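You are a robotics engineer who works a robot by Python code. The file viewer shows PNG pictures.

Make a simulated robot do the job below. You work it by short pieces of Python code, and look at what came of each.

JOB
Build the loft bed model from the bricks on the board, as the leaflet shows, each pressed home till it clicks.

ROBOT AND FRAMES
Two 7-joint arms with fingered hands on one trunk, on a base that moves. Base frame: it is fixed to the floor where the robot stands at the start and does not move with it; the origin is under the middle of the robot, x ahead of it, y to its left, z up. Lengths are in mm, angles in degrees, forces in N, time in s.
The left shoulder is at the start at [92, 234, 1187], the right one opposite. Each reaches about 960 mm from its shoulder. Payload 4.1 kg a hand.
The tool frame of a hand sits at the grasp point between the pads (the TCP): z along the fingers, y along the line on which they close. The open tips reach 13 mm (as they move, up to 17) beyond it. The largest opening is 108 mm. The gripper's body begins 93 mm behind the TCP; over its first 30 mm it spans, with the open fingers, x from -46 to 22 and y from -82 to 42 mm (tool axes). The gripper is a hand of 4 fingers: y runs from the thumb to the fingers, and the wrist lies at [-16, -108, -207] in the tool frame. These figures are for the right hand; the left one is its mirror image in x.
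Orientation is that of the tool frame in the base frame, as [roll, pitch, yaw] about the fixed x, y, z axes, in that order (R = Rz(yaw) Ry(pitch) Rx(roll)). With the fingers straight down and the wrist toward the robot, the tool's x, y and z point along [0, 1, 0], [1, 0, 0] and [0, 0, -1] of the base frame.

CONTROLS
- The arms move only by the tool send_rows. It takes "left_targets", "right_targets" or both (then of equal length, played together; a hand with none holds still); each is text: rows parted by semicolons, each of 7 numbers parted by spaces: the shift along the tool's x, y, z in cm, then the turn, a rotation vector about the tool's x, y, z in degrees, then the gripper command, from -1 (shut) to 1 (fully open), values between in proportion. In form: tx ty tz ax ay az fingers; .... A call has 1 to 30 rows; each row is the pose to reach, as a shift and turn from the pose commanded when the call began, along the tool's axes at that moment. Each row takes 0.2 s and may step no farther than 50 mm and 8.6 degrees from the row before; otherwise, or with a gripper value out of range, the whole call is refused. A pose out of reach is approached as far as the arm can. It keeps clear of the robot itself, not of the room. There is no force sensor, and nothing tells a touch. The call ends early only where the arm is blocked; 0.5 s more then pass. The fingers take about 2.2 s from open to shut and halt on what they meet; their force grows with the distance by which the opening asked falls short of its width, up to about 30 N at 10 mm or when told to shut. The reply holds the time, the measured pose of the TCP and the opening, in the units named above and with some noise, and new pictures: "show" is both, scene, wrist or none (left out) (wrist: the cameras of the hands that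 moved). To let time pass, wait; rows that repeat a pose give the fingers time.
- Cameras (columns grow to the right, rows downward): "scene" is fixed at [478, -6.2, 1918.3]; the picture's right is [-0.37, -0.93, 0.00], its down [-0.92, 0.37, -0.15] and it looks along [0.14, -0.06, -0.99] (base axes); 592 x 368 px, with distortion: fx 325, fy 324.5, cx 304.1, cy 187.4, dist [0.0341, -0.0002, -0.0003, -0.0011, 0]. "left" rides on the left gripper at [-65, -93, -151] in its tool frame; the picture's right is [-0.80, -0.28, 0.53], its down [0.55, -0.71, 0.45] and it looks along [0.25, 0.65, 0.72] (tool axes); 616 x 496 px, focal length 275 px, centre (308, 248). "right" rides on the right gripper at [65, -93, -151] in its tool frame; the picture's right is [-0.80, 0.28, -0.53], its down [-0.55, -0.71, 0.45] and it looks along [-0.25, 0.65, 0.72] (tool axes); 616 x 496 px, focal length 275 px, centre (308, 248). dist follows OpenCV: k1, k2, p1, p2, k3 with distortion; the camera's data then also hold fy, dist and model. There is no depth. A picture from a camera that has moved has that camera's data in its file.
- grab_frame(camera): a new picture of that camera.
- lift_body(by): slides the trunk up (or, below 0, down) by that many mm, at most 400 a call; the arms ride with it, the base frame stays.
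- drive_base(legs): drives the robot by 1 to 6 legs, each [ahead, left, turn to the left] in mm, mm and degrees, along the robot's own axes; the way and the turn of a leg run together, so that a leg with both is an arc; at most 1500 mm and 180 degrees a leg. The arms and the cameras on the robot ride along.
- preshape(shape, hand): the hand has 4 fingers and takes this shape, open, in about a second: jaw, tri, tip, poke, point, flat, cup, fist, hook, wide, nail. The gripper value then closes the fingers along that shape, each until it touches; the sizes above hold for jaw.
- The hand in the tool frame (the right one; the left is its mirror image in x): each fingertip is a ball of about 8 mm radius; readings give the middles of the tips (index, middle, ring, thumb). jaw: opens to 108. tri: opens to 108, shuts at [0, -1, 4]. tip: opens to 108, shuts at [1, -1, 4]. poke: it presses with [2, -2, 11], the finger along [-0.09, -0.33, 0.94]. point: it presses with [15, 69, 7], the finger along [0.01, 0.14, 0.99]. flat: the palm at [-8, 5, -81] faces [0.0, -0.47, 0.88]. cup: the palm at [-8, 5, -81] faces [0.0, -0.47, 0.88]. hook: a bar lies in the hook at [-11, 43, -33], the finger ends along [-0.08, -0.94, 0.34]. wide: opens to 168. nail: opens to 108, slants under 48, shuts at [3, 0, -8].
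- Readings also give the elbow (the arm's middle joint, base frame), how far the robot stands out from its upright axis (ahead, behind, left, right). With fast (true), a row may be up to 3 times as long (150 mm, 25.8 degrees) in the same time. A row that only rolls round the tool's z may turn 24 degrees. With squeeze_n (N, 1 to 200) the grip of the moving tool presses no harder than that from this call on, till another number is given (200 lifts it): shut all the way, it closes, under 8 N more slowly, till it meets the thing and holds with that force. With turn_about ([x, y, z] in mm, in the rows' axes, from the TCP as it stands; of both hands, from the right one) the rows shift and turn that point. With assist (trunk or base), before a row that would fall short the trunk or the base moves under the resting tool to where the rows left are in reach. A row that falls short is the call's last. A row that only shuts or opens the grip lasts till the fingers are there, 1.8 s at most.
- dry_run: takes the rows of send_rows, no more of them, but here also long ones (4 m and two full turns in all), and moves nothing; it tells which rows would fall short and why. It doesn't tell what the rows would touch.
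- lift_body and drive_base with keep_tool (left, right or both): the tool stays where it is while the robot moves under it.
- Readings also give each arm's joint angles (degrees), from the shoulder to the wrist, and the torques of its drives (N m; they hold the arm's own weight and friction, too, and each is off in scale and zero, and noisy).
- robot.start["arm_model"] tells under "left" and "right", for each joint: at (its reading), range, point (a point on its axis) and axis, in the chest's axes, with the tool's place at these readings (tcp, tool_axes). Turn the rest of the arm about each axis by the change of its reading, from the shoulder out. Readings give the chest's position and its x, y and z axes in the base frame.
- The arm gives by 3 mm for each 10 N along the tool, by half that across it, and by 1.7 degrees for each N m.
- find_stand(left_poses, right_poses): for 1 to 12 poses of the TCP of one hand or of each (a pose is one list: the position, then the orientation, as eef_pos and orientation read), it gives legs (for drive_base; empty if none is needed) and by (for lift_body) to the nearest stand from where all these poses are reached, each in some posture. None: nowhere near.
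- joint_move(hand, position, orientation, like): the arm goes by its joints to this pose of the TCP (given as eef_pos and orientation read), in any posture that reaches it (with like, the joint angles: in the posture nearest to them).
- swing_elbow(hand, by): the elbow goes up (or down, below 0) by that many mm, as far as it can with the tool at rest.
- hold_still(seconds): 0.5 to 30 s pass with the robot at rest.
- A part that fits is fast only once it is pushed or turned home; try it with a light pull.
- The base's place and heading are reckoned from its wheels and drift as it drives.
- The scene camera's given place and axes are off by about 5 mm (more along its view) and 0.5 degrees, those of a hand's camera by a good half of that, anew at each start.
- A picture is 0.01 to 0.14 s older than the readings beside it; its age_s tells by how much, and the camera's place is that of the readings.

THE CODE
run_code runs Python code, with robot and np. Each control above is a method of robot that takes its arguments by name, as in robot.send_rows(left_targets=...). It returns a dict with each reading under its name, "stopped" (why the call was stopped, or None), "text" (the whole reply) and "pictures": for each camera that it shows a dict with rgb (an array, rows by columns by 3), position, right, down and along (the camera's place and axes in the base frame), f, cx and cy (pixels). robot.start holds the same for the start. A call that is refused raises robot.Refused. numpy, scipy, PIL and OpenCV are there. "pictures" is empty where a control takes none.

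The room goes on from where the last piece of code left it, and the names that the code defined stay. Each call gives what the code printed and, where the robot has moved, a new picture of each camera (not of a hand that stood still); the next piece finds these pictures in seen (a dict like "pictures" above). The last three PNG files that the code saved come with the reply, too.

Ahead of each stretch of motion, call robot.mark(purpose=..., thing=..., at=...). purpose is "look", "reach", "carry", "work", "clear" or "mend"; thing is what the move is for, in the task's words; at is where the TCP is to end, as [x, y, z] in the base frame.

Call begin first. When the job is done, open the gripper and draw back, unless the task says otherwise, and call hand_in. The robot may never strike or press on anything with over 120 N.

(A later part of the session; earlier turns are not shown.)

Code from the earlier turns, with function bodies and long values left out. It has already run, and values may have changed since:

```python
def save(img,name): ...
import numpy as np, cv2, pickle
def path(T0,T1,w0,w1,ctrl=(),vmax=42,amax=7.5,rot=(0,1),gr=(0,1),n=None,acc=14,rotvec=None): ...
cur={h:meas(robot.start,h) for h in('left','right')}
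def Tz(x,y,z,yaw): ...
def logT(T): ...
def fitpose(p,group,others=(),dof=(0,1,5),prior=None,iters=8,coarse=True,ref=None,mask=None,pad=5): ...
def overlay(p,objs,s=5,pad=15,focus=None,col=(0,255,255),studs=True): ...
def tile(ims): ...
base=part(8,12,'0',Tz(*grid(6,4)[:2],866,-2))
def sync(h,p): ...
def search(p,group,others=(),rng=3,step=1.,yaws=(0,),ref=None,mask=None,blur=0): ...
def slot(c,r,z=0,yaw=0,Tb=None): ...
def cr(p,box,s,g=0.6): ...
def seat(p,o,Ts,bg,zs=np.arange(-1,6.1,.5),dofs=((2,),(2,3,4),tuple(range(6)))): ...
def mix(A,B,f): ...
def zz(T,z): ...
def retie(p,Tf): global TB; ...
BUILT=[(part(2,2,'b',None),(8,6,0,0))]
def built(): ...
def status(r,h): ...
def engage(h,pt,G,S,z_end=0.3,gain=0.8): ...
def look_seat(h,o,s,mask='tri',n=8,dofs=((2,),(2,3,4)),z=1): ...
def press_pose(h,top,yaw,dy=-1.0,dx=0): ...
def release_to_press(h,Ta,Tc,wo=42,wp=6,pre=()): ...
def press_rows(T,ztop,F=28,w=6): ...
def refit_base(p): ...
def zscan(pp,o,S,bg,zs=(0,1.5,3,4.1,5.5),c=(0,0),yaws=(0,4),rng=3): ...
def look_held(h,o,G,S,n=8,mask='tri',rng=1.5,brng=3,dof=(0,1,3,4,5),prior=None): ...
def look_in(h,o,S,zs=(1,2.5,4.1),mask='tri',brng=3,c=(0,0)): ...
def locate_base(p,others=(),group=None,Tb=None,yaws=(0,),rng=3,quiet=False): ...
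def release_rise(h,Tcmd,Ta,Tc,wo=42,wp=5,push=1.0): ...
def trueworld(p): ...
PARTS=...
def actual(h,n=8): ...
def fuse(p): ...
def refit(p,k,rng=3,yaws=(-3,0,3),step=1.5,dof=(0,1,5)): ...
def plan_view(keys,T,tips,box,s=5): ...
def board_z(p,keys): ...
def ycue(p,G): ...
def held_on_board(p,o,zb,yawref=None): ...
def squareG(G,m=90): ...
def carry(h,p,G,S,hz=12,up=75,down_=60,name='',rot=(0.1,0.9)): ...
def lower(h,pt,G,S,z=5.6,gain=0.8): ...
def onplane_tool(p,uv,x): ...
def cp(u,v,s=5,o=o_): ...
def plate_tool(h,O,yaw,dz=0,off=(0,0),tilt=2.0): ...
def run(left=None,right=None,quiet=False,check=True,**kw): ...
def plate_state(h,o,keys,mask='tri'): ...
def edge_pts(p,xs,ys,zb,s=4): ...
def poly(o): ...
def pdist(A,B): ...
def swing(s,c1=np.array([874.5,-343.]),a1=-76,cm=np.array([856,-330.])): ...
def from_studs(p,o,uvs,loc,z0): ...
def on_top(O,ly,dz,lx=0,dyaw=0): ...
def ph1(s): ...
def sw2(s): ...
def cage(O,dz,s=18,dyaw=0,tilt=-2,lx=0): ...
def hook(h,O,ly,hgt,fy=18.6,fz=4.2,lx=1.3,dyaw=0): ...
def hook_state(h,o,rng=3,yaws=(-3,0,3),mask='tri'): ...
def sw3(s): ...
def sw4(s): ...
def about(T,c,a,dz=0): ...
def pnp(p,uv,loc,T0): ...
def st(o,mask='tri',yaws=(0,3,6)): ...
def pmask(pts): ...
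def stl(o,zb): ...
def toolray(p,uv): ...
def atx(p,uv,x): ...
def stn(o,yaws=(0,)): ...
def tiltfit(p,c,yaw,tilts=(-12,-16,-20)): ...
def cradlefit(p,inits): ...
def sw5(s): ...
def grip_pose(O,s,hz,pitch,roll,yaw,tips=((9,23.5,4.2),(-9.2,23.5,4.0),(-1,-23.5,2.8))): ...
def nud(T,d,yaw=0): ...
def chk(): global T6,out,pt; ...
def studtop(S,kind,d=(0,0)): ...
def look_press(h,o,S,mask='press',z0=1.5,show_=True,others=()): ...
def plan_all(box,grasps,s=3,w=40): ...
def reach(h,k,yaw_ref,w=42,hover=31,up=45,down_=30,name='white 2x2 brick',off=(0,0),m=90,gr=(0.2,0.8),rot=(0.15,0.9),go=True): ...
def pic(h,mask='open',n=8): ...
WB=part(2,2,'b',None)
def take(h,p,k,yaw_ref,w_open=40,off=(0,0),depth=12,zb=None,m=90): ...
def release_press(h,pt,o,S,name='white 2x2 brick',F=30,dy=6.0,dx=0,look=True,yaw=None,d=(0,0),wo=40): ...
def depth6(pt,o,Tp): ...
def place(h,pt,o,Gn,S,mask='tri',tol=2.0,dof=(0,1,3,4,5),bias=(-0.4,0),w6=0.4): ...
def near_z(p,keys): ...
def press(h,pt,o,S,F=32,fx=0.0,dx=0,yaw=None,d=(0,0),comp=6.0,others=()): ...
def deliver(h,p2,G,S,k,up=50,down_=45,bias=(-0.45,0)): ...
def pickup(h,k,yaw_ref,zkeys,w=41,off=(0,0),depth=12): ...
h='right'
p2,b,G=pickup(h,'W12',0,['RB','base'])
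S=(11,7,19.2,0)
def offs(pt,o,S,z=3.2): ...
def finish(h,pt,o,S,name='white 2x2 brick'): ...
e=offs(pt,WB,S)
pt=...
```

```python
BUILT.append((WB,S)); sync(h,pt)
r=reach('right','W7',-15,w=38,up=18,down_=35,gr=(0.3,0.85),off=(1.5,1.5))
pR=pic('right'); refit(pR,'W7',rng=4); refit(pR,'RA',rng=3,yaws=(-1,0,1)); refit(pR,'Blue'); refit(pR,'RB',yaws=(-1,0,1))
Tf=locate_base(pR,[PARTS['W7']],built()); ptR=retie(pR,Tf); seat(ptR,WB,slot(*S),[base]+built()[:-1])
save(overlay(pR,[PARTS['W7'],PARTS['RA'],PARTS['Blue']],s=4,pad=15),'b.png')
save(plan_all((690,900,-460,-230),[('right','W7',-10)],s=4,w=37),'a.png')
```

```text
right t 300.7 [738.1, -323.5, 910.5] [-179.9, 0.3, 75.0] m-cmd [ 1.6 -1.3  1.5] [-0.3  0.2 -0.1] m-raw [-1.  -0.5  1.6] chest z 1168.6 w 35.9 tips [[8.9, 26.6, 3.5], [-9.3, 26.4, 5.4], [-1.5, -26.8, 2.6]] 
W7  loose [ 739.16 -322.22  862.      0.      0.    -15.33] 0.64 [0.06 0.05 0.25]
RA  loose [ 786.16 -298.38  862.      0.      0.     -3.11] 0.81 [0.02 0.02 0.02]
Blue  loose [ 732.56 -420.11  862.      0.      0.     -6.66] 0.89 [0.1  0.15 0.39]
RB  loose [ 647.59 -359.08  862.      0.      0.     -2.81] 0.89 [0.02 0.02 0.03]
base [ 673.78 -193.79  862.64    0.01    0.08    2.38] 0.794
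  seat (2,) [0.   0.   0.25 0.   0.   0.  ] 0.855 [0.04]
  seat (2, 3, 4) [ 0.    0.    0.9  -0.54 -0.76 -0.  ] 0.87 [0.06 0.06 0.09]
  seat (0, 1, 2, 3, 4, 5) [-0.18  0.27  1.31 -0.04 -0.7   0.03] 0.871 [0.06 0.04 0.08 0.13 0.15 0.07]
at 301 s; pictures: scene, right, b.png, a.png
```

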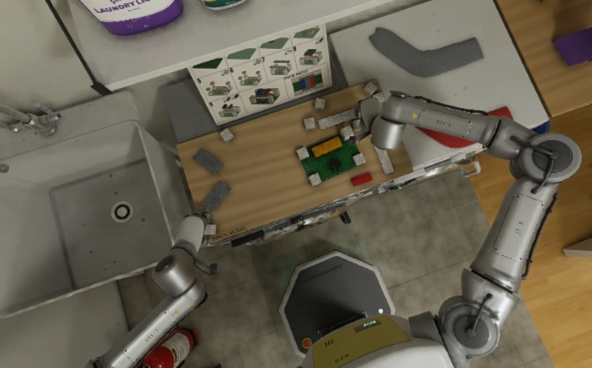

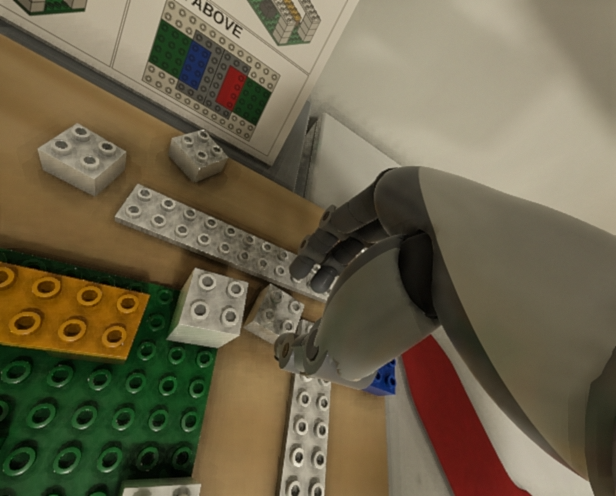

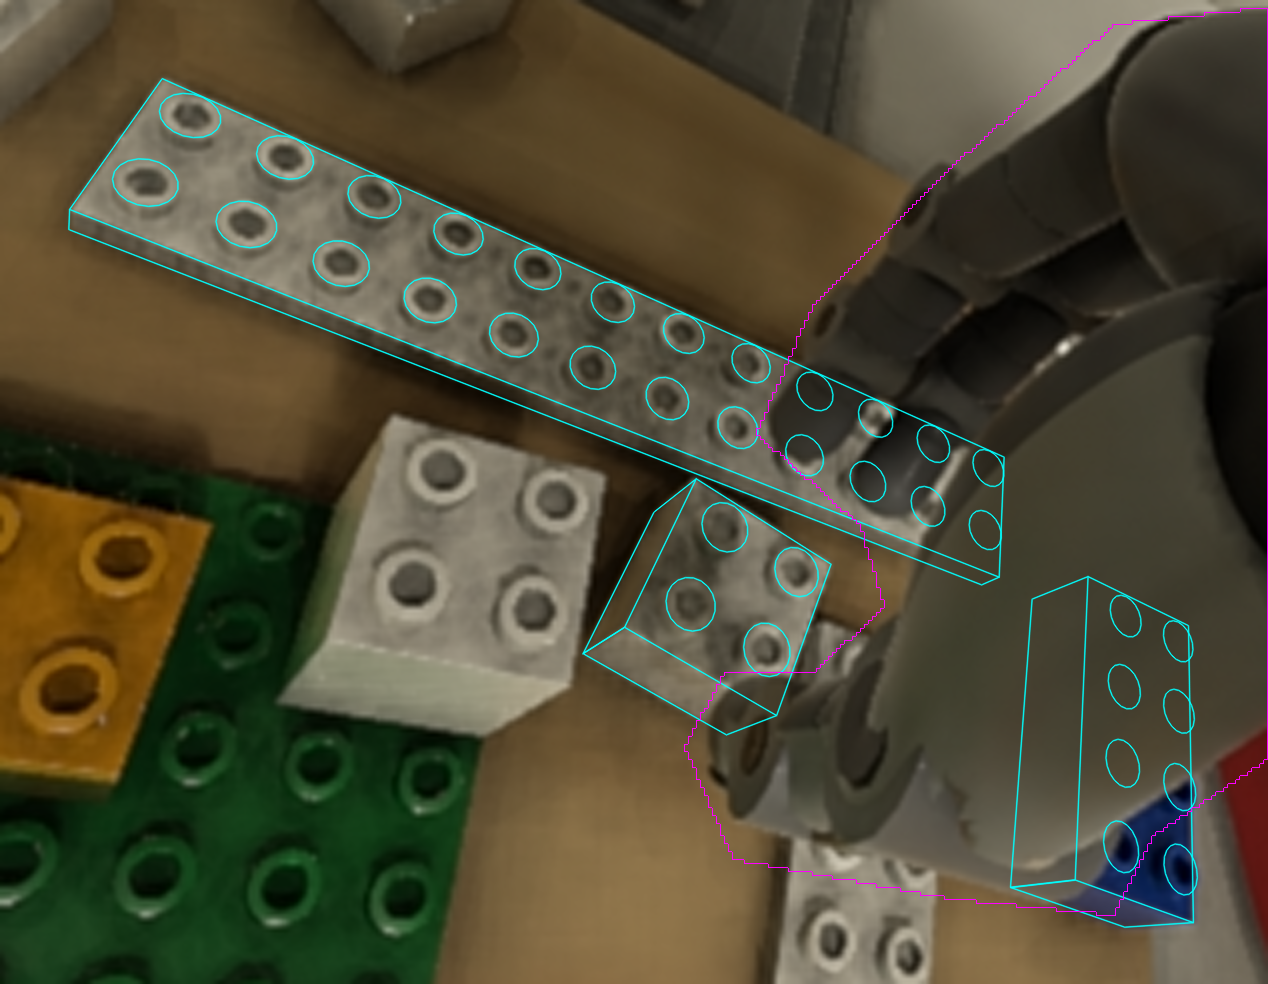

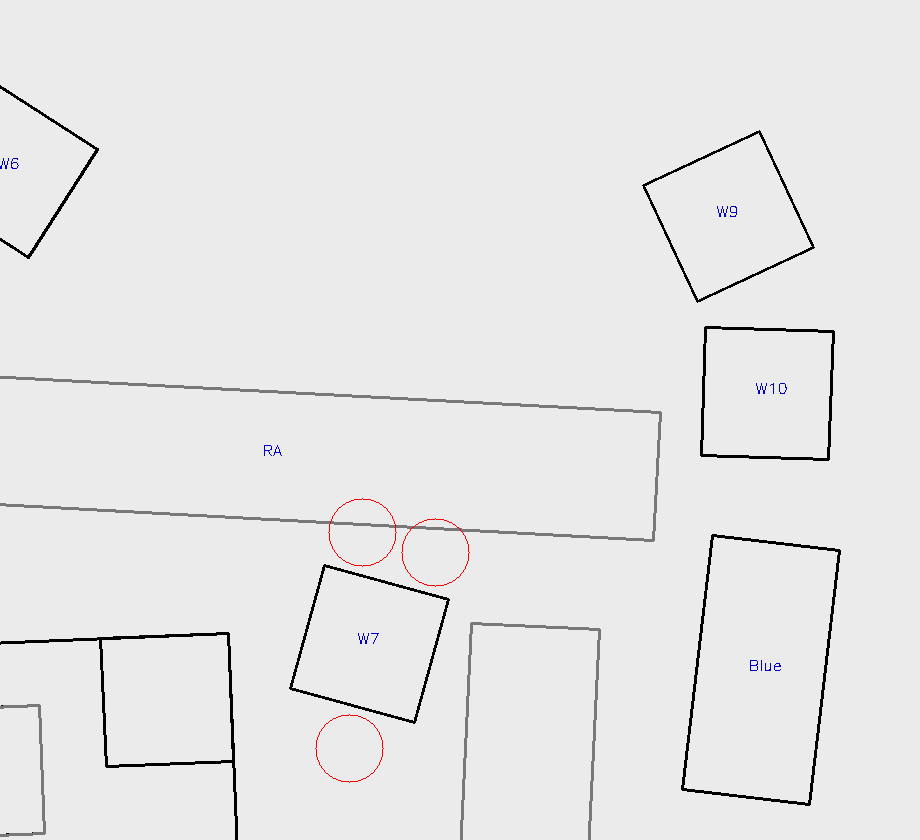

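```python
h='right'
p2,b,G=pickup(h,'W7',-15,['base'],w=37,off=(1.5,1.2),depth=13.5)
refit(p2,'RA',rng=3,yaws=(-1,0,1))
```

```text
W7  loose [ 739.2  -322.23  862.      0.      0.    -15.4 ] 0.7 [0.05 0.05 0.24]
right t 302.7 [737.4, -323.3, 879.8] [-179.9, 0.0, 74.7] m-cmd [-0.2  0.1  0.3] [0.  0.1 0.1] m-raw [-2.   0.8  1.1] chest z 1168.6 w 28.1 tips [[10.0, 21.2, 4.7], [-9.0, 20.9, 3.8], [-1.0, -21.8, 3.0]] 
base [ 674.16 -194.12  863.08    0.07    0.09    2.44] 0.78
  loose [ 737.3  -320.69  863.08    0.      0.    -16.97] 0.57 [0.07 0.06 0.29]
  loose [ 736.93 -320.41  863.67    0.      0.    -16.85] 0.56 [0.25 0.13 0.36 0.3 ]
in tool [  2.37  -0.59  16.92 179.93   0.16  91.54] ycue -0.26
RA  loose [ 786.85 -298.67  862.      0.      0.     -2.98] 0.77 [0.03 0.02 0.02]
at 303 s; pictures: scene, right, a.png
```

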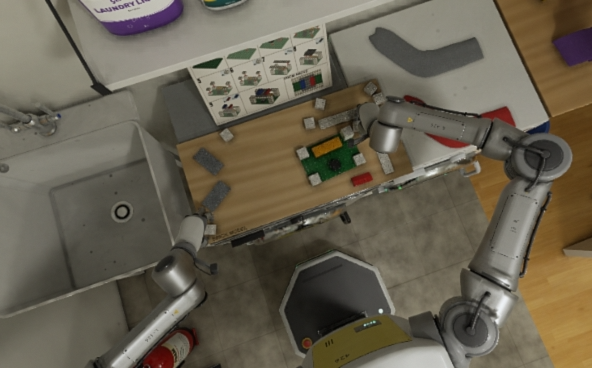

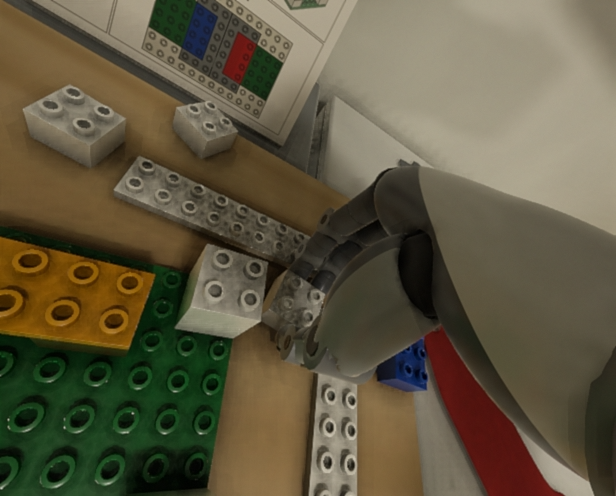

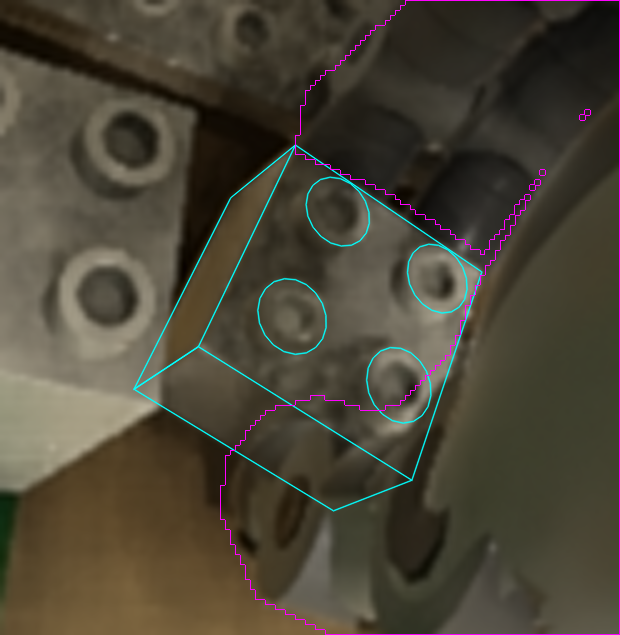

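```python
S=(11,1,19.2,0)
G_=squareG(G); Th=slot(*S)@Tz(0,0,12,0)@np.linalg.inv(G_); T=cur[h]
seq=path(T,Th,16,16,ctrl=[zz(T,T[2,3]+80)[:3,3],Th[:3,3]+[0,0,40]],rot=(0.1,0.9),acc=12)
post=dict(WB,T=slot(11,7,19.2,0))
print([(round(float(pdist(poly(dict(WB,T=U@G_)),poly(post)))),round((U@G_)[2,3])) for U,w in seq])
pt,Tp,Gm,out=deliver(h,p2,G,S,'W7',up=80,down_=40)
```

```text
[(13, 868), (12, 884), (6, 907), (0, 923), (31, 925), (55, 916), (63, 904), (64, 898)]
right t 304.8 [629.4, -277.7, 914.9] [-179.6, -0.2, 93.9] m-cmd [-0.6  0.4 -0.2] [ 0.1  0.3 -0. ] m-raw [-2.6  1.3  0.4] chest z 1168.7 w 27.0 tips [[10.0, 21.2, 4.7], [-9.0, 20.9, 3.8], [-1.0, -21.8, 3.0]] 
base [ 674.92 -194.55  862.64    0.03    0.06    2.32] 0.823
tool [ 629.25 -277.32  914.19 -179.67   -0.15   93.93] tool-cmd [-0.7   0.74 -0.93]
part 0.7 in tool [  2.53  -0.42  16.92 179.78   0.13  90.65] ycue -0.07
ERR [-1.58  1.71 11.08 -0.07  0.2   0.96]  with old G [-1.75  1.54 11.08  0.07  0.18  0.06]
  6dof in tool [  2.52  -0.37  17.02 179.84   0.07  90.56] 0.697 ycue -0.02
[[10.0, 21.2, 4.7], [-9.0, 20.9, 3.8], [-1.0, -21.8, 3.0]]
right t 305.9 [630.8, -278.4, 908.9] [179.9, -0.3, 93.2] m-cmd [ 0.3  0.3 -0.4] [ 0.1 -0.2  0.2] m-raw [-2.4  1.9 -0.8] chest z 1166.2 w 27.0 tips [[10.0, 21.2, 4.7], [-9.0, 20.9, 3.8], [-1.0, -21.8, 3.0]] 
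base [ 674.35 -193.7   861.58    0.04    0.21    2.45] 0.829
tool [ 630.04 -278.02  909.65  179.8    -0.22   93.19] tool-cmd [-0.45  0.64  0.34]
part 0.71 in tool [  2.47  -0.45  16.92 179.68  -0.09  90.61] ycue -0.06
ERR [-0.3   0.18  6.53 -0.1  -0.11  0.13]  with old G [-0.26  0.23  6.53  0.01 -0.33  0.09]
  6dof in tool [  2.48  -0.46  16.91 179.65  -0.06  90.61] 0.707 ycue -0.07
right t 307.2 [632.3, -278.6, 906.5] [179.8, -0.3, 92.8] m-cmd [ 2.3 -0.4  2.9] [ 0.  -0.1 -0.3] m-raw [-0.8  1.9  2.9] chest z 1165.5 w 27.0 tips [[10.0, 21.2, 4.7], [-9.0, 20.9, 3.8], [-1.0, -21.8, 3.0]] 
force [-0.6  0.7 -7.8]
base [ 675.71 -195.01  861.99    0.08    0.06    2.62] 0.808
tool [ 631.82 -279.24  906.62  179.77   -0.23   92.78]
   [ 1.77 -0.48  1.    0.9  -0.79  0.76] 0.637 in tool [ 1.6  1.4 19.4] ycue 1.61
   [ 0.73 -0.06  2.5   0.71 -0.38  0.35] 0.666 in tool [ 2.   0.3 17.9] ycue 0.69
   [-0.16  0.41  4.1   0.49 -0.42  0.12] 0.691 in tool [ 2.5 -0.5 16.3] ycue -0.2
at 307 s; pictures: scene, right, b.png, a.png
```

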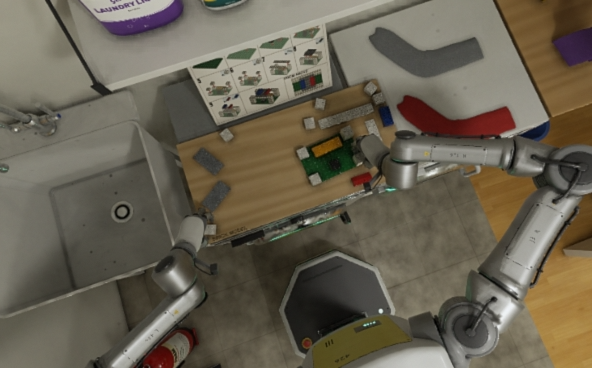

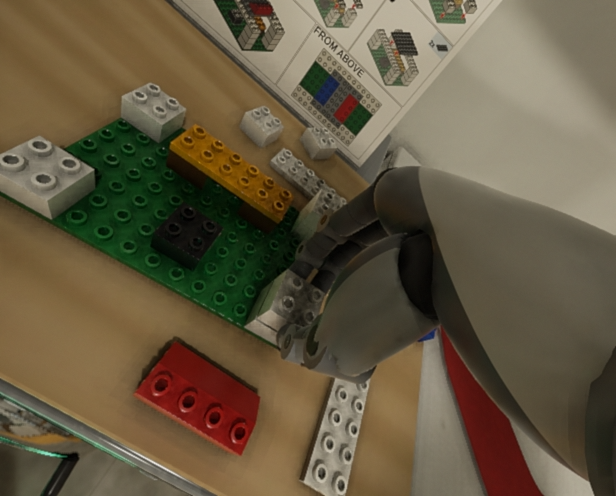

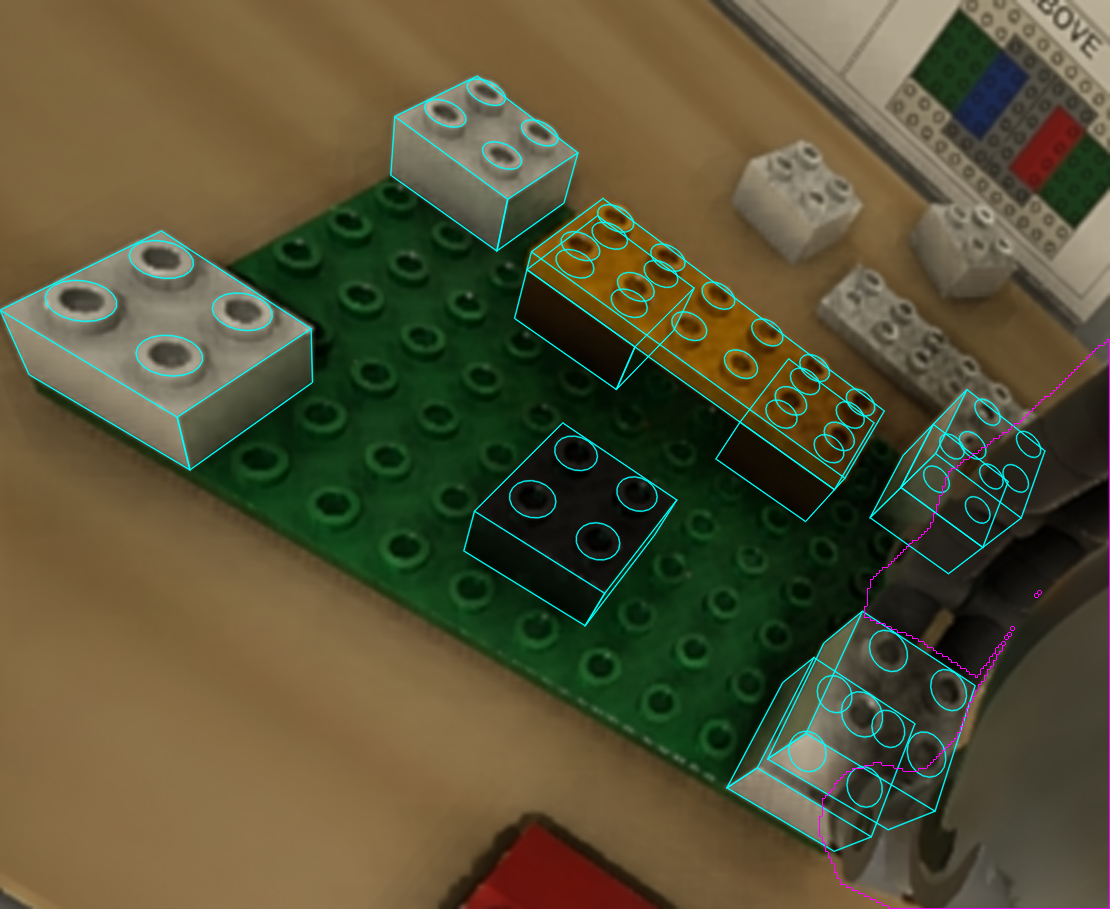

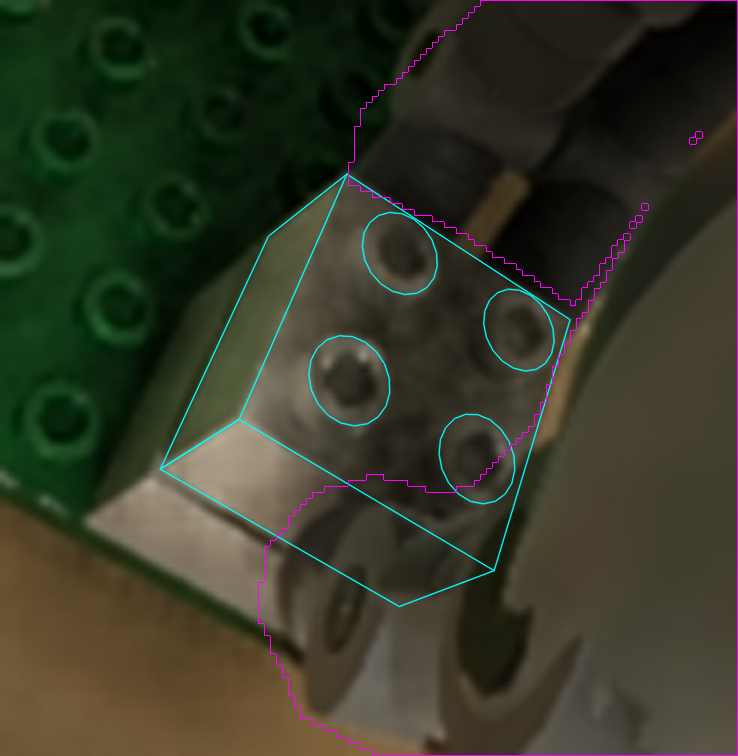

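```python
pt,o3=finish(h,pt,WB,S)
```

```text
right t 310.7 [621.6, -277.3, 928.2] [-179.9, -0.3, 92.7] m-cmd [-1.8  0.2 -1.3] [0.3 0.1 0.1] m-raw [-3.3  1.5  0.1] chest z 1165.5 w 4.7 tips [[8.7, 10.0, 4.4], [-9.1, 9.5, 5.0], [0.9, -10.6, 3.2]] 
base [ 674.68 -194.53  861.54    0.04    0.17    2.65] 0.822
tool [ 621.48 -277.34  928.97  179.89   -0.17   92.7 ] tips [[8.7, 10.0, 4.4], [-9.1, 9.5, 5.0], [0.9, -10.6, 3.2]]
  seat (2,) [0.   0.   3.78 0.   0.   0.  ] 0.723 [0.11]
  seat (2, 3, 4) [ 0.    0.    3.17 -0.02  1.01  0.  ] 0.728 [0.24 0.31 0.33]
  seat (0, 1, 2, 3, 4, 5) [1.44 0.03 0.05 2.22 0.88 0.39] 0.758 [0.19 0.14 0.37 0.45 0.35 0.24]
  at z 3.1666309865474886 [0.09 0.68 3.17 1.83 0.55 0.32] 0.761
right t 313.2 [616.3, -278.1, 927.4] [-179.6, 0.1, 92.7] m-cmd [ 1.8 -0.7 -0.1] [-0.1  0.4  0. ] m-raw [-1.6  0.8  0.7] chest z 1165.5 w 6.2 tips [[8.9, 11.4, 3.4], [-9.8, 10.9, 4.5], [0.9, -10.6, 3.2]] 
base [ 674.89 -194.23  861.6     0.03    0.15    2.46] 0.828
tool [ 615.42 -277.46  927.75 -179.72    0.11   92.68] tips [[8.9, 11.4, 3.4], [-9.8, 10.9, 4.5], [0.9, -10.6, 3.2]]
  seat (2,) [0.   0.   0.67 0.   0.   0.  ] 0.808 [0.08]
  seat (2, 3, 4) [ 0.    0.    0.39 -0.41  0.52 -0.  ] 0.813 [0.19 0.26 0.23]
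  seat (0, 1, 2, 3, 4, 5) [-1.99  1.28  2.42  1.66  2.06 -0.21] 0.84 [0.22 0.11 0.29 0.34 0.36 0.21]
at 313 s; pictures: scene, right, a.png
```

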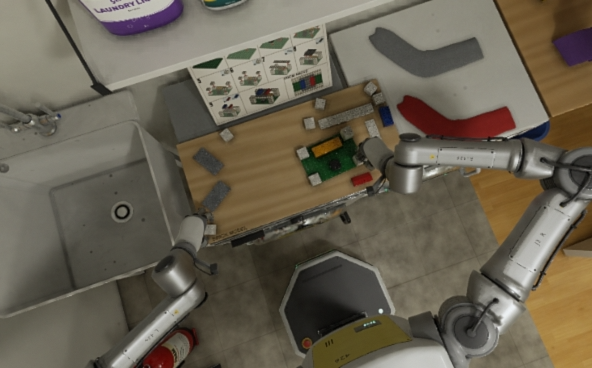

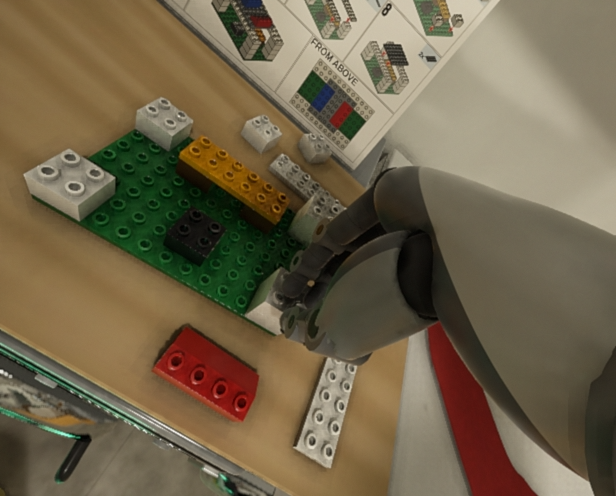

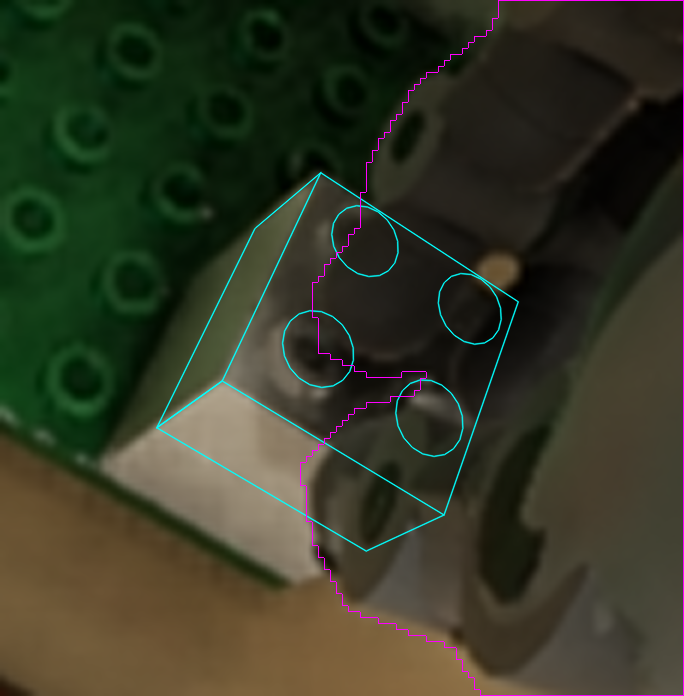

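```python
BUILT.append((WB,S)); sync(h,pt)
r=reach('right','W9',-65,w=41,up=25,down_=35,gr=(0.3,0.85))
pR=pic('right'); refit(pR,'W9',rng=4); refit(pR,'W10',rng=4)
save(overlay(pR,[PARTS['W9'],PARTS['W10']],s=5,pad=25),'b.png')
h='left'
p2,b,G=pickup(h,'W4',-20,['G2'],w=42)
```

```text
right t 316.7 [846.8, -412.1, 906.3] [-179.7, 0.1, 24.8] m-cmd [ 0.8 -0.1 -1.6] [ 0.2  0.2 -0. ] m-raw [-1.6  1.4  1. ] chest z 1170.2 w 39.8 tips [[9.1, 28.6, 3.6], [-8.5, 28.4, 3.4], [-2.6, -28.1, 2.7]] 
W9  loose [ 843.31 -410.4   860.9     0.      0.     25.19] 0.71 [0.05 0.05 0.19]
W10  loose [ 798.6  -419.76  860.9     0.      0.     -1.33] 0.92 [0.14 0.13 0.67]
W4  loose [598.88 257.12 862.     0.     0.   -23.08] 0.63 [0.04 0.05 0.21]
left t 319.1 [599.2, 258.8, 877.9] [180.0, -0.1, 66.8] m-cmd [ 0.3  1.7 -0.1] [ 0.1 -0.  -0.1] m-raw [-0.2  0.5  2.4] chest z 1170.2 w 27.3 tips [[-10.3, 21.2, 4.1], [9.7, 21.3, 4.7], [1.7, -21.0, 3.0]] 
  loose [694.27 204.76 862.     0.     0.   -57.69] 0.57 [0.04 0.04 0.06]
   z from G2 861.21 0.6
  loose [597.98 258.61 861.21   0.     0.   -24.5 ] 0.62 [0.04 0.04 0.16]
  loose [598.53 258.64 860.46   0.     0.   -24.55] 0.62 [0.12 0.08 0.17 0.16]
in tool [ -0.23   0.07  16.28 179.93   0.02  91.31] ycue -0.06
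at 319 s; pictures: scene, right, left, b.png, a.png
```

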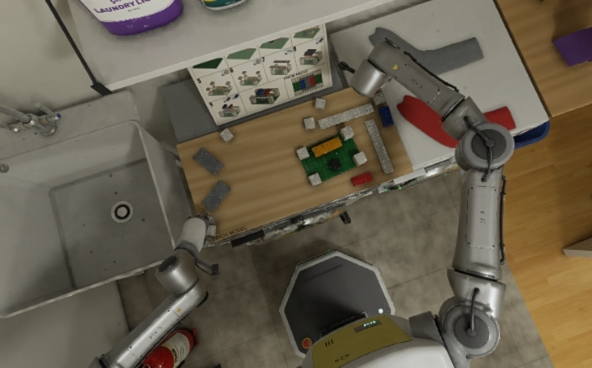

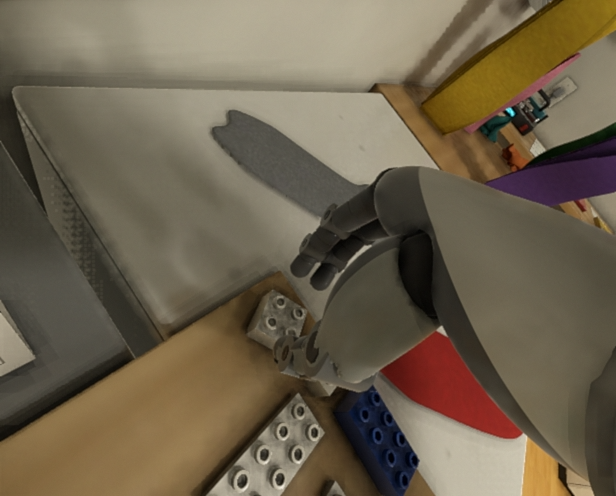

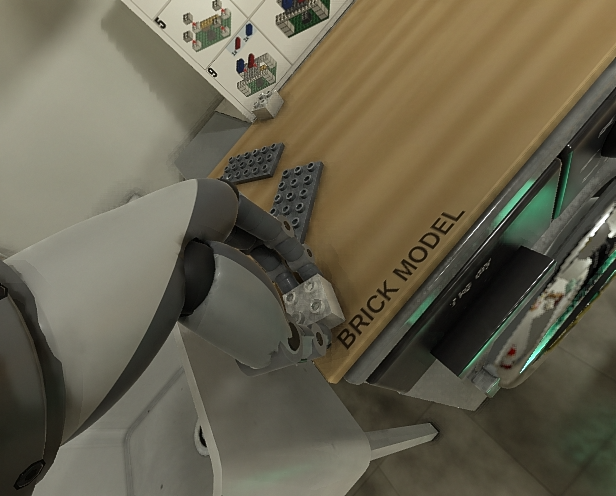

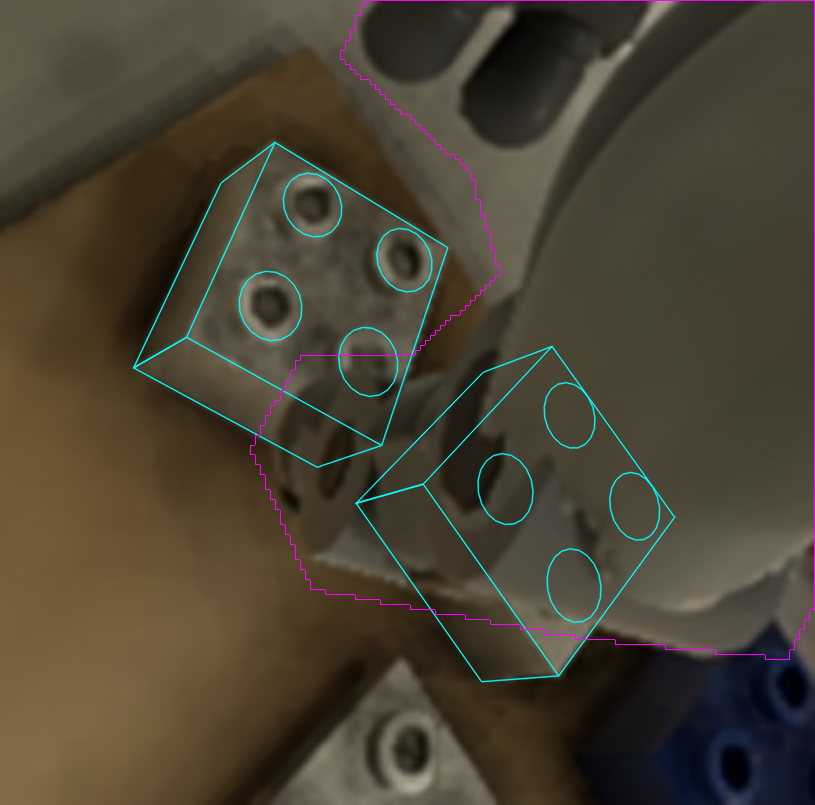

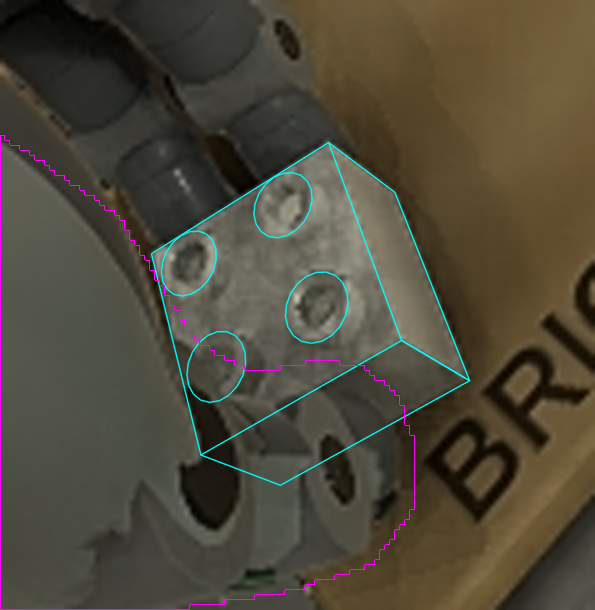

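```python
b,G=held_on_board(p2,b,860.7)
S=(1,7,19.2,0)
pt,Tp,Gm,out=deliver(h,p2,G,S,'W4',up=60)
def verify(pt,ks):
    for k in ks:
        print(BUILT[k][1],end=''); seat(pt,BUILT[k][0],slot(*BUILT[k][1]),[base]+[b for i,b in enumerate(built()) if i!=k],dofs=((2,),(2,3,4)))
verify(pt,[8,9])
```

```text
loose [598.34 258.63 860.7    0.     0.   -24.52] 0.62 [0.04 0.04 0.16]
  loose [598.58 258.64 860.4    0.     0.   -24.53] 0.62 [0.12 0.08 0.17 0.16]
in tool [ -0.07   0.4   16.79 179.93   0.02  91.33] ycue 0.27
left t 323.1 [720.5, -112.7, 915.2] [179.9, 0.2, 93.7] m-cmd [ 1.5 -0.5  0.2] [-0.3 -0.1 -0.1] m-raw [-0.3 -1.2  1.8] chest z 1167.9 w 26.4 tips [[-9.6, 20.3, 4.0], [9.4, 20.8, 3.6], [0.6, -22.6, 2.7]] 
base [ 675.49 -191.76  861.24   -0.12   -0.01    2.5 ] 0.751
tool [ 718.91 -112.66  916.38  179.95    0.02   93.69] tool-cmd [-0.11 -0.43  1.39]
part 0.7 in tool [ -0.05   0.21  16.79 179.83   0.16  91.49] ycue 1.2
ERR [-0.94 -2.92 13.39 -0.19 -0.21 -0.29]  with old G [-0.75 -2.93 13.39 -0.09 -0.07 -0.13]
  6dof in tool [ -0.05   0.21  16.78 179.83   0.13  91.47] 0.7 ycue 1.2
[[-9.6, 20.3, 4.0], [9.4, 20.8, 3.6], [0.6, -22.6, 2.7]]
left t 324.2 [719.0, -108.6, 907.8] [-179.7, -0.1, 94.2] m-cmd [-0.6  1.7 -1.4] [-0.1  0.1  0.2] m-raw [-2.4  0.6  1.6] chest z 1167.9 w 26.3 tips [[-9.6, 20.3, 4.0], [9.4, 20.8, 3.6], [0.6, -22.6, 2.7]] 
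base [ 675.47 -191.64  860.74   -0.19   -0.05    2.47] 0.746
tool [ 718.92 -109.35  908.79 -179.57   -0.31   94.17] tool-cmd [-0.7   0.99 -0.41]
part 0.67 in tool [ -0.07   0.2   16.79 179.82   0.09  91.48] ycue 1.21
ERR [-0.98  0.37  5.79  0.12  0.35  0.21]  with old G [-0.97  0.38  5.79  0.13  0.28  0.21]
  6dof in tool [ -0.08   0.18  16.78 179.82   0.08  91.5 ] 0.666 ycue 1.19
left t 325.5 [720.7, -110.1, 905.7] [179.9, 0.1, 93.7] m-cmd [ 1.4 -0.5  2.2] [-0.3 -0.3 -0.3] m-raw [-1.1 -0.6  4.8] chest z 1167.5 w 26.9 tips [[-9.6, 20.3, 4.0], [9.4, 20.8, 3.6], [0.6, -22.6, 2.7]] 
force [ 1.  -0.1 -8.1]
base [ 675.75 -191.37  862.33   -0.1     0.02    2.59] 0.735
tool [ 719.9  -109.45  905.68  179.91   -0.03   93.7 ]
   [ 1.98  0.81  1.   -0.1  -1.5  -0.66] 0.663 in tool [ 0.9  2.2 18.5] ycue 2.84
   [ 0.61  0.17  2.5  -0.03 -0.59 -0.27] 0.691 in tool [ 0.3  0.8 17. ] ycue 1.71
   [-0.48 -0.34  4.1   0.47 -0.39 -0.04] 0.68 in tool [-0.2 -0.3 15.4] ycue 0.66
(11, 7, 19.2, 0)  seat (2,) [-0.    0.   -0.02  0.    0.   -0.  ] 0.816 [0.02]
  seat (2, 3, 4) [-0.    0.    0.31 -0.75 -0.4  -0.  ] 0.823 [0.02 0.05 0.05]
(11, 1, 19.2, 0)Traceback (most recent call last):
  File "code203", line 7, in <module>
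    verify(pt,[8,9])
    ~~~~~~^^^^^^^^^^
  File "code203", line 6, in verify
    print(BUILT[k][1],end=''); seat(pt,BUILT[k][0],slot(*BUILT[k][1]),[base]+[b for i,b in enumerate(built()) if i!=k],dofs=((2,),(2,3,4)))
                               ~~~~^^^^^^^^^^^^^^^^^^^^^^^^^^^^^^^^^^^^^^^^^^^^^^^^^^^^^^^^^^^^^^^^^^^^^^^^^^^^^^^^^^^^^^^^^^^^^^^^^^^^^^^^
  File "code28", line 3, in seat
    v=View(p,[dict(o,T=Ts)],pad=6,ss=2); sc=[score(v,[dict(o,T=Ts@Tz(0,0,z,0))]+bg) for z in zs]; z=zs[int(np.argmin(sc))]
ValueError: zero-size array to reduction operation minimum which has no identity
at 326 s; pictures: scene, left, b.png, a.png
```

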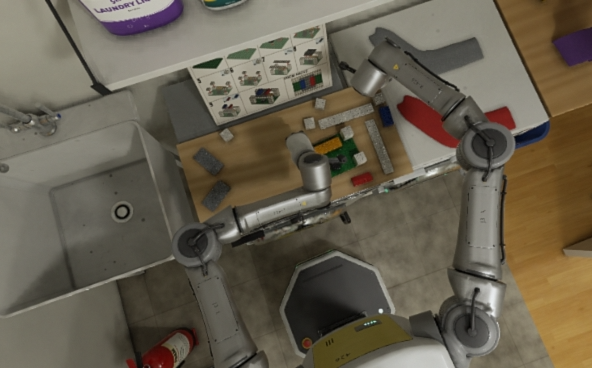

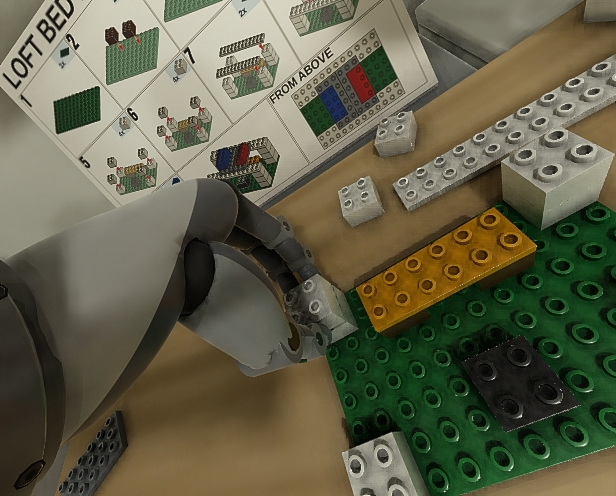

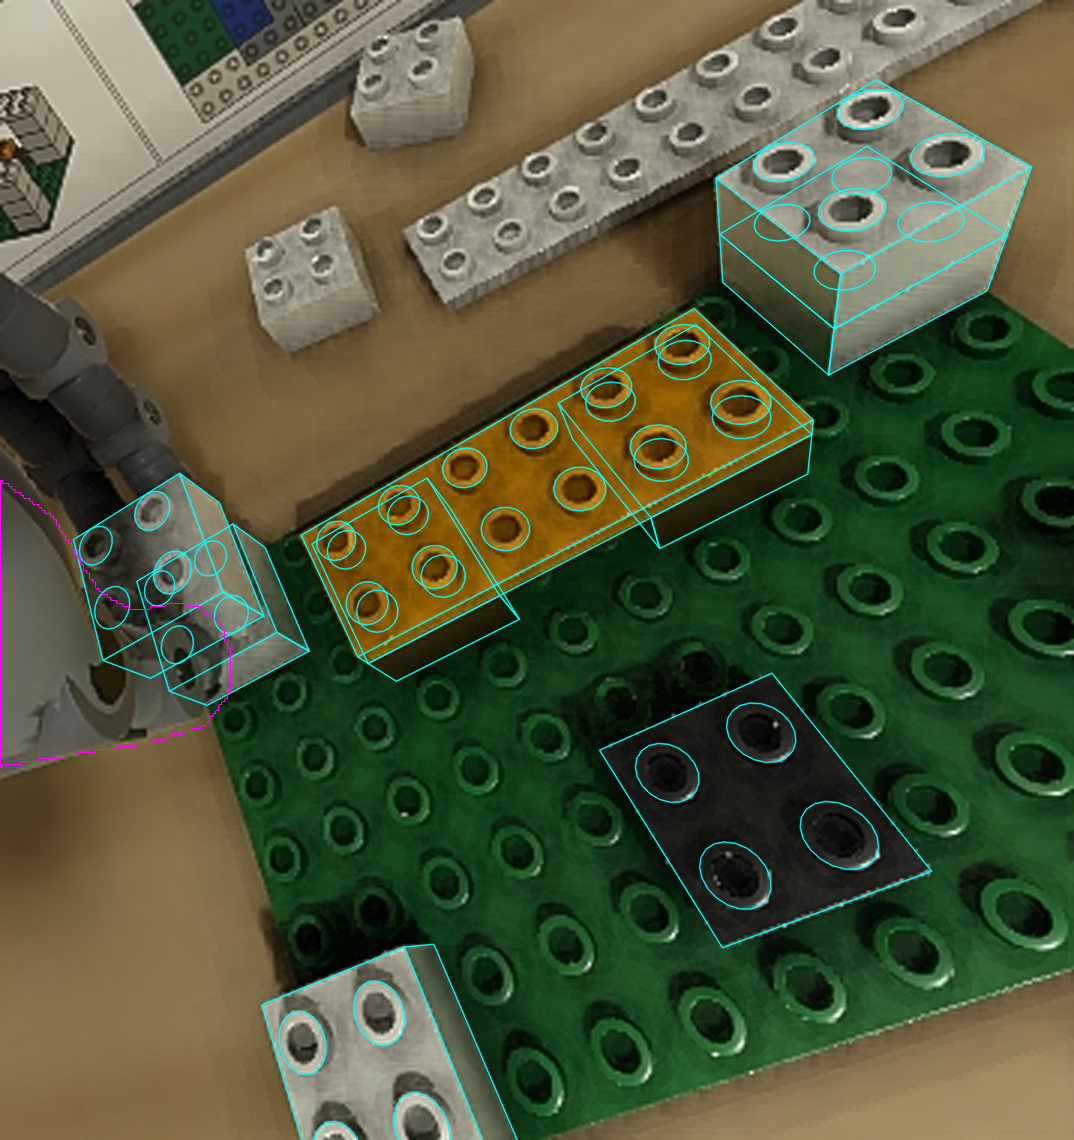

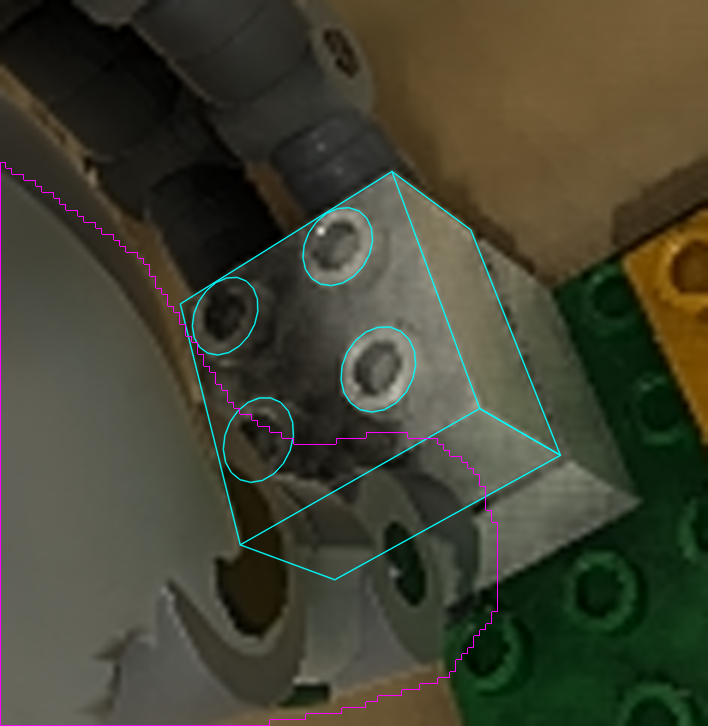

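```python
pt,o3=finish(h,pt,WB,S)
if o3 is not None and logT(np.linalg.inv(slot(*S))@o3[0])[2]<0.9:
    BUILT.append((WB,S)); sync(h,pt)
    r=reach('left','W1',-72,w=43,up=25,gr=(0.3,0.85))
    pL=pic('left'); refit(pL,'W1',rng=4); refit(pL,'G1'); save(overlay(pL,[PARTS['W1'],PARTS['G1']],s=4,pad=25),'b.png')
```

```text
left t 328.7 [714.0, -108.7, 926.9] [180.0, 0.0, 92.8] m-cmd [ 1.9  0.9 -2.6] [0.  0.  0.2] m-raw [-0.1  1.   0.7] chest z 1167.7 w 6.0 tips [[-8.1, 7.5, 2.6], [9.6, 6.1, 2.4], [-1.6, -5.6, 1.3]] 
base [ 676.85 -191.98  861.86   -0.07   -0.03    2.7 ] 0.762
tool [ 713.45 -109.46  927.78 -179.98   -0.11   92.76] tips [[-8.1, 7.5, 2.6], [9.6, 6.1, 2.4], [-1.6, -5.6, 1.3]]
  seat (2,) [ 0.   0.   3.5  0.   0.  -0. ] 0.766 [0.07]
  seat (2, 3, 4) [ 0.    0.    3.13  0.    0.86 -0.  ] 0.77 [0.12 0.2  0.22]
  seat (0, 1, 2, 3, 4, 5) [-0.09 -0.09  3.35  0.06  0.71 -0.14] 0.77 [0.11 0.1  0.2  0.31 0.25 0.17]
  at z 3.1308691068921917 [ 0.07 -0.02  3.13 -0.01  0.63 -0.13] 0.771
left t 331.2 [705.7, -110.4, 926.8] [180.0, 0.0, 92.8] m-cmd [-2.2 -0.  -0.7] [-0.  -0.   0.1] m-raw [-2.9  0.2  0.8] chest z 1171.1 w 5.8 tips [[-10.0, 12.9, 5.1], [8.8, 11.5, 4.6], [-0.6, -11.3, 3.6]] 
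base [ 676.85 -192.51  861.28    0.     -0.01    2.22] 0.757
tool [ 705.2  -110.34  927.92 -179.97   -0.07   92.82] tips [[-10.0, 12.9, 5.1], [8.8, 11.5, 4.6], [-0.6, -11.3, 3.6]]
  seat (2,) [-0.    0.    0.33  0.    0.   -0.  ] 0.657 [0.1]
  seat (2, 3, 4) [-0.    0.   -0.13 -0.23  1.42 -0.  ] 0.675 [0.15 0.24 0.31]
  seat (0, 1, 2, 3, 4, 5) [-0.36 -0.68 -0.9  -2.72  2.39  0.34] 0.653 [0.18 0.13 0.25 0.46 0.36 0.24]
left t 335.4 [877.7, 99.7, 908.3] [180.0, 0.1, 17.7] m-cmd [ 4.4 -1.2 -0.7] [-0.   0.1 -0.1] m-raw [ 1.2 -0.9  2.2] chest z 1166.2 w 42.8 tips [[-8.7, 29.3, 3.7], [10.2, 29.2, 4.0], [2.5, -29.9, 2.9]] 
W1  loose [873.94 101.45 862.     0.     0.    18.2 ] 0.78 [0.03 0.03 0.11]
G1  loose [815.24 188.09 862.     0.     0.    28.9 ] 0.78 [0.01 0.01 0.02]
at 335 s; pictures: scene, left, a.png, b.png
```

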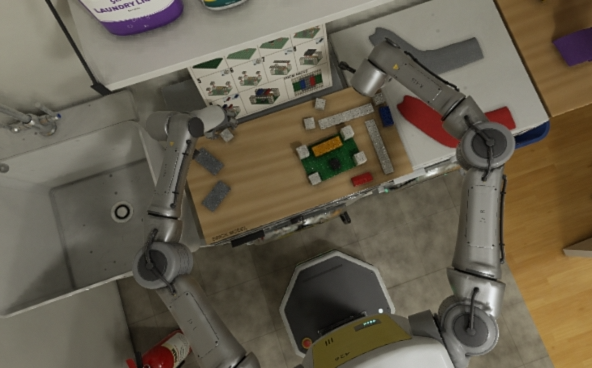

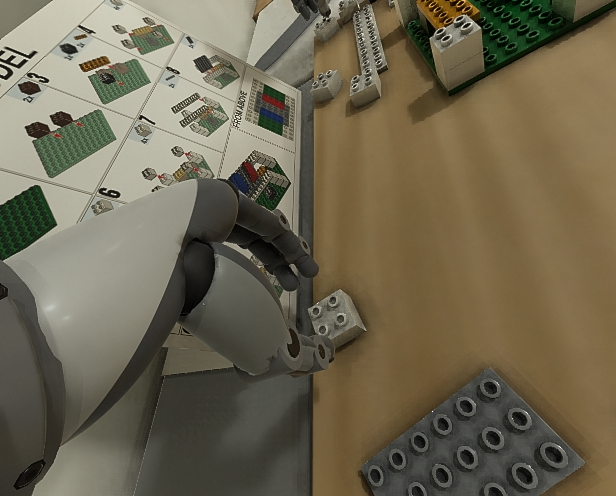

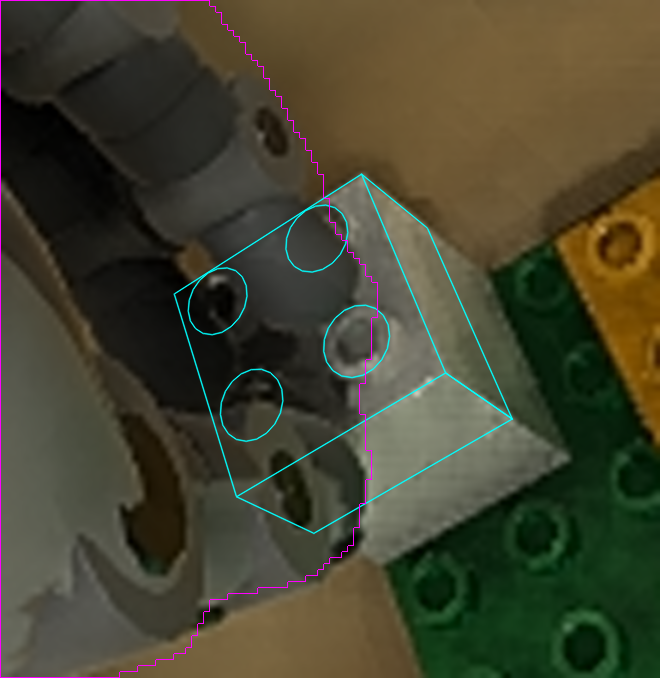

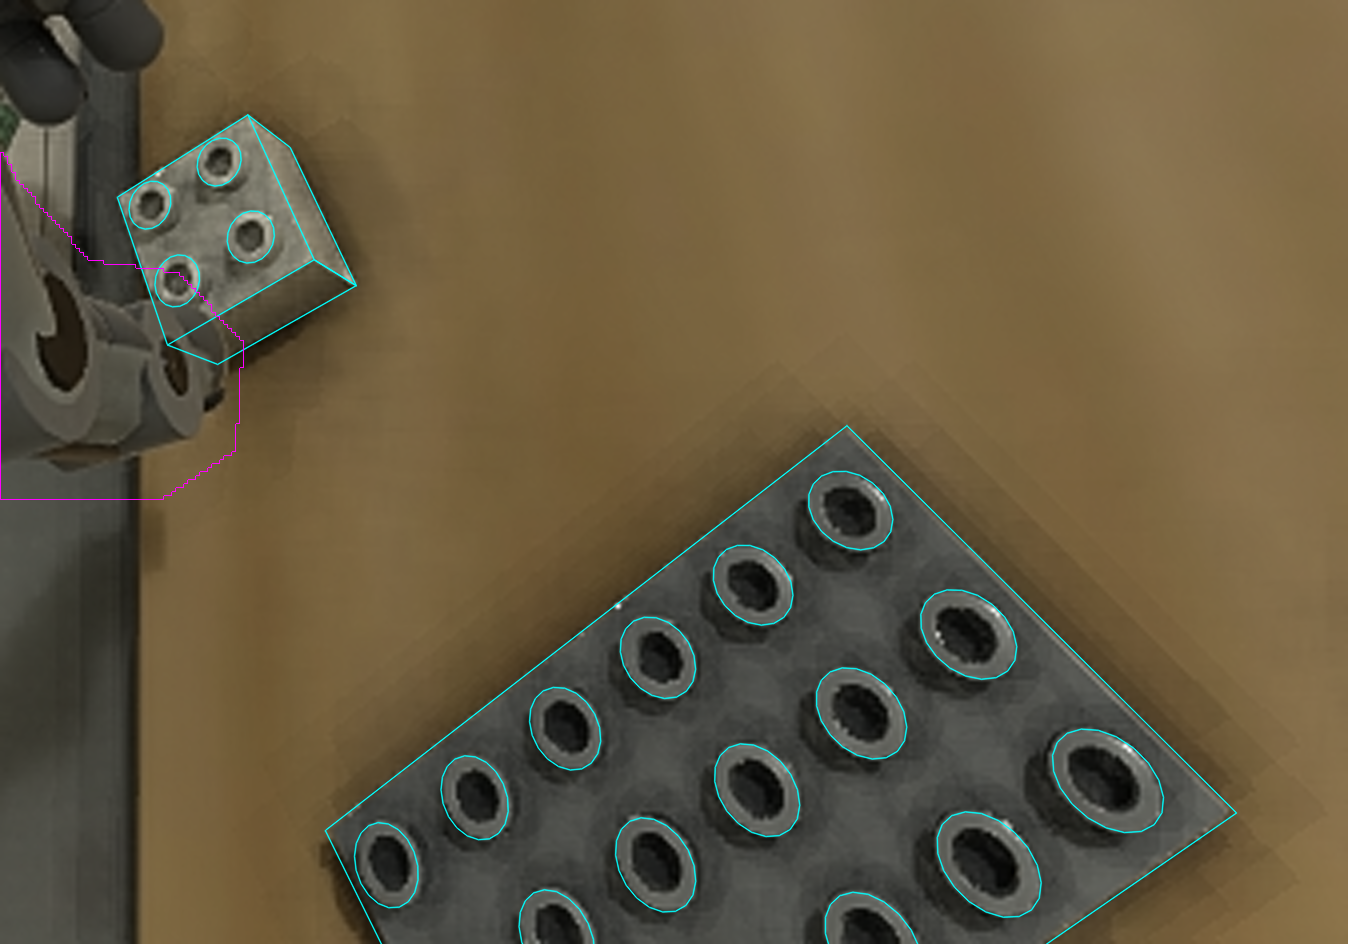

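```python
LA=pic('left',12)
p2,b,G=pickup(h,'W1',-72,['G1'],w=42)
LB=p2
save(tile([cr(LA,(120,300,360,496),4),cr(LB,(120,300,360,496),4)]),'b.png')
```

```text
Traceback (most recent call last):
  File "code205", line 1, in <module>
    LA=pic('left',12)
  File "code173", line 9, in pic
    p=actual(h,n); p['hand']=HM[h,mask]; return p
                             ~~^^^^^^^^
KeyError: ('left', 12)
at 335 s; pictures: none, as the robot has not moved
```

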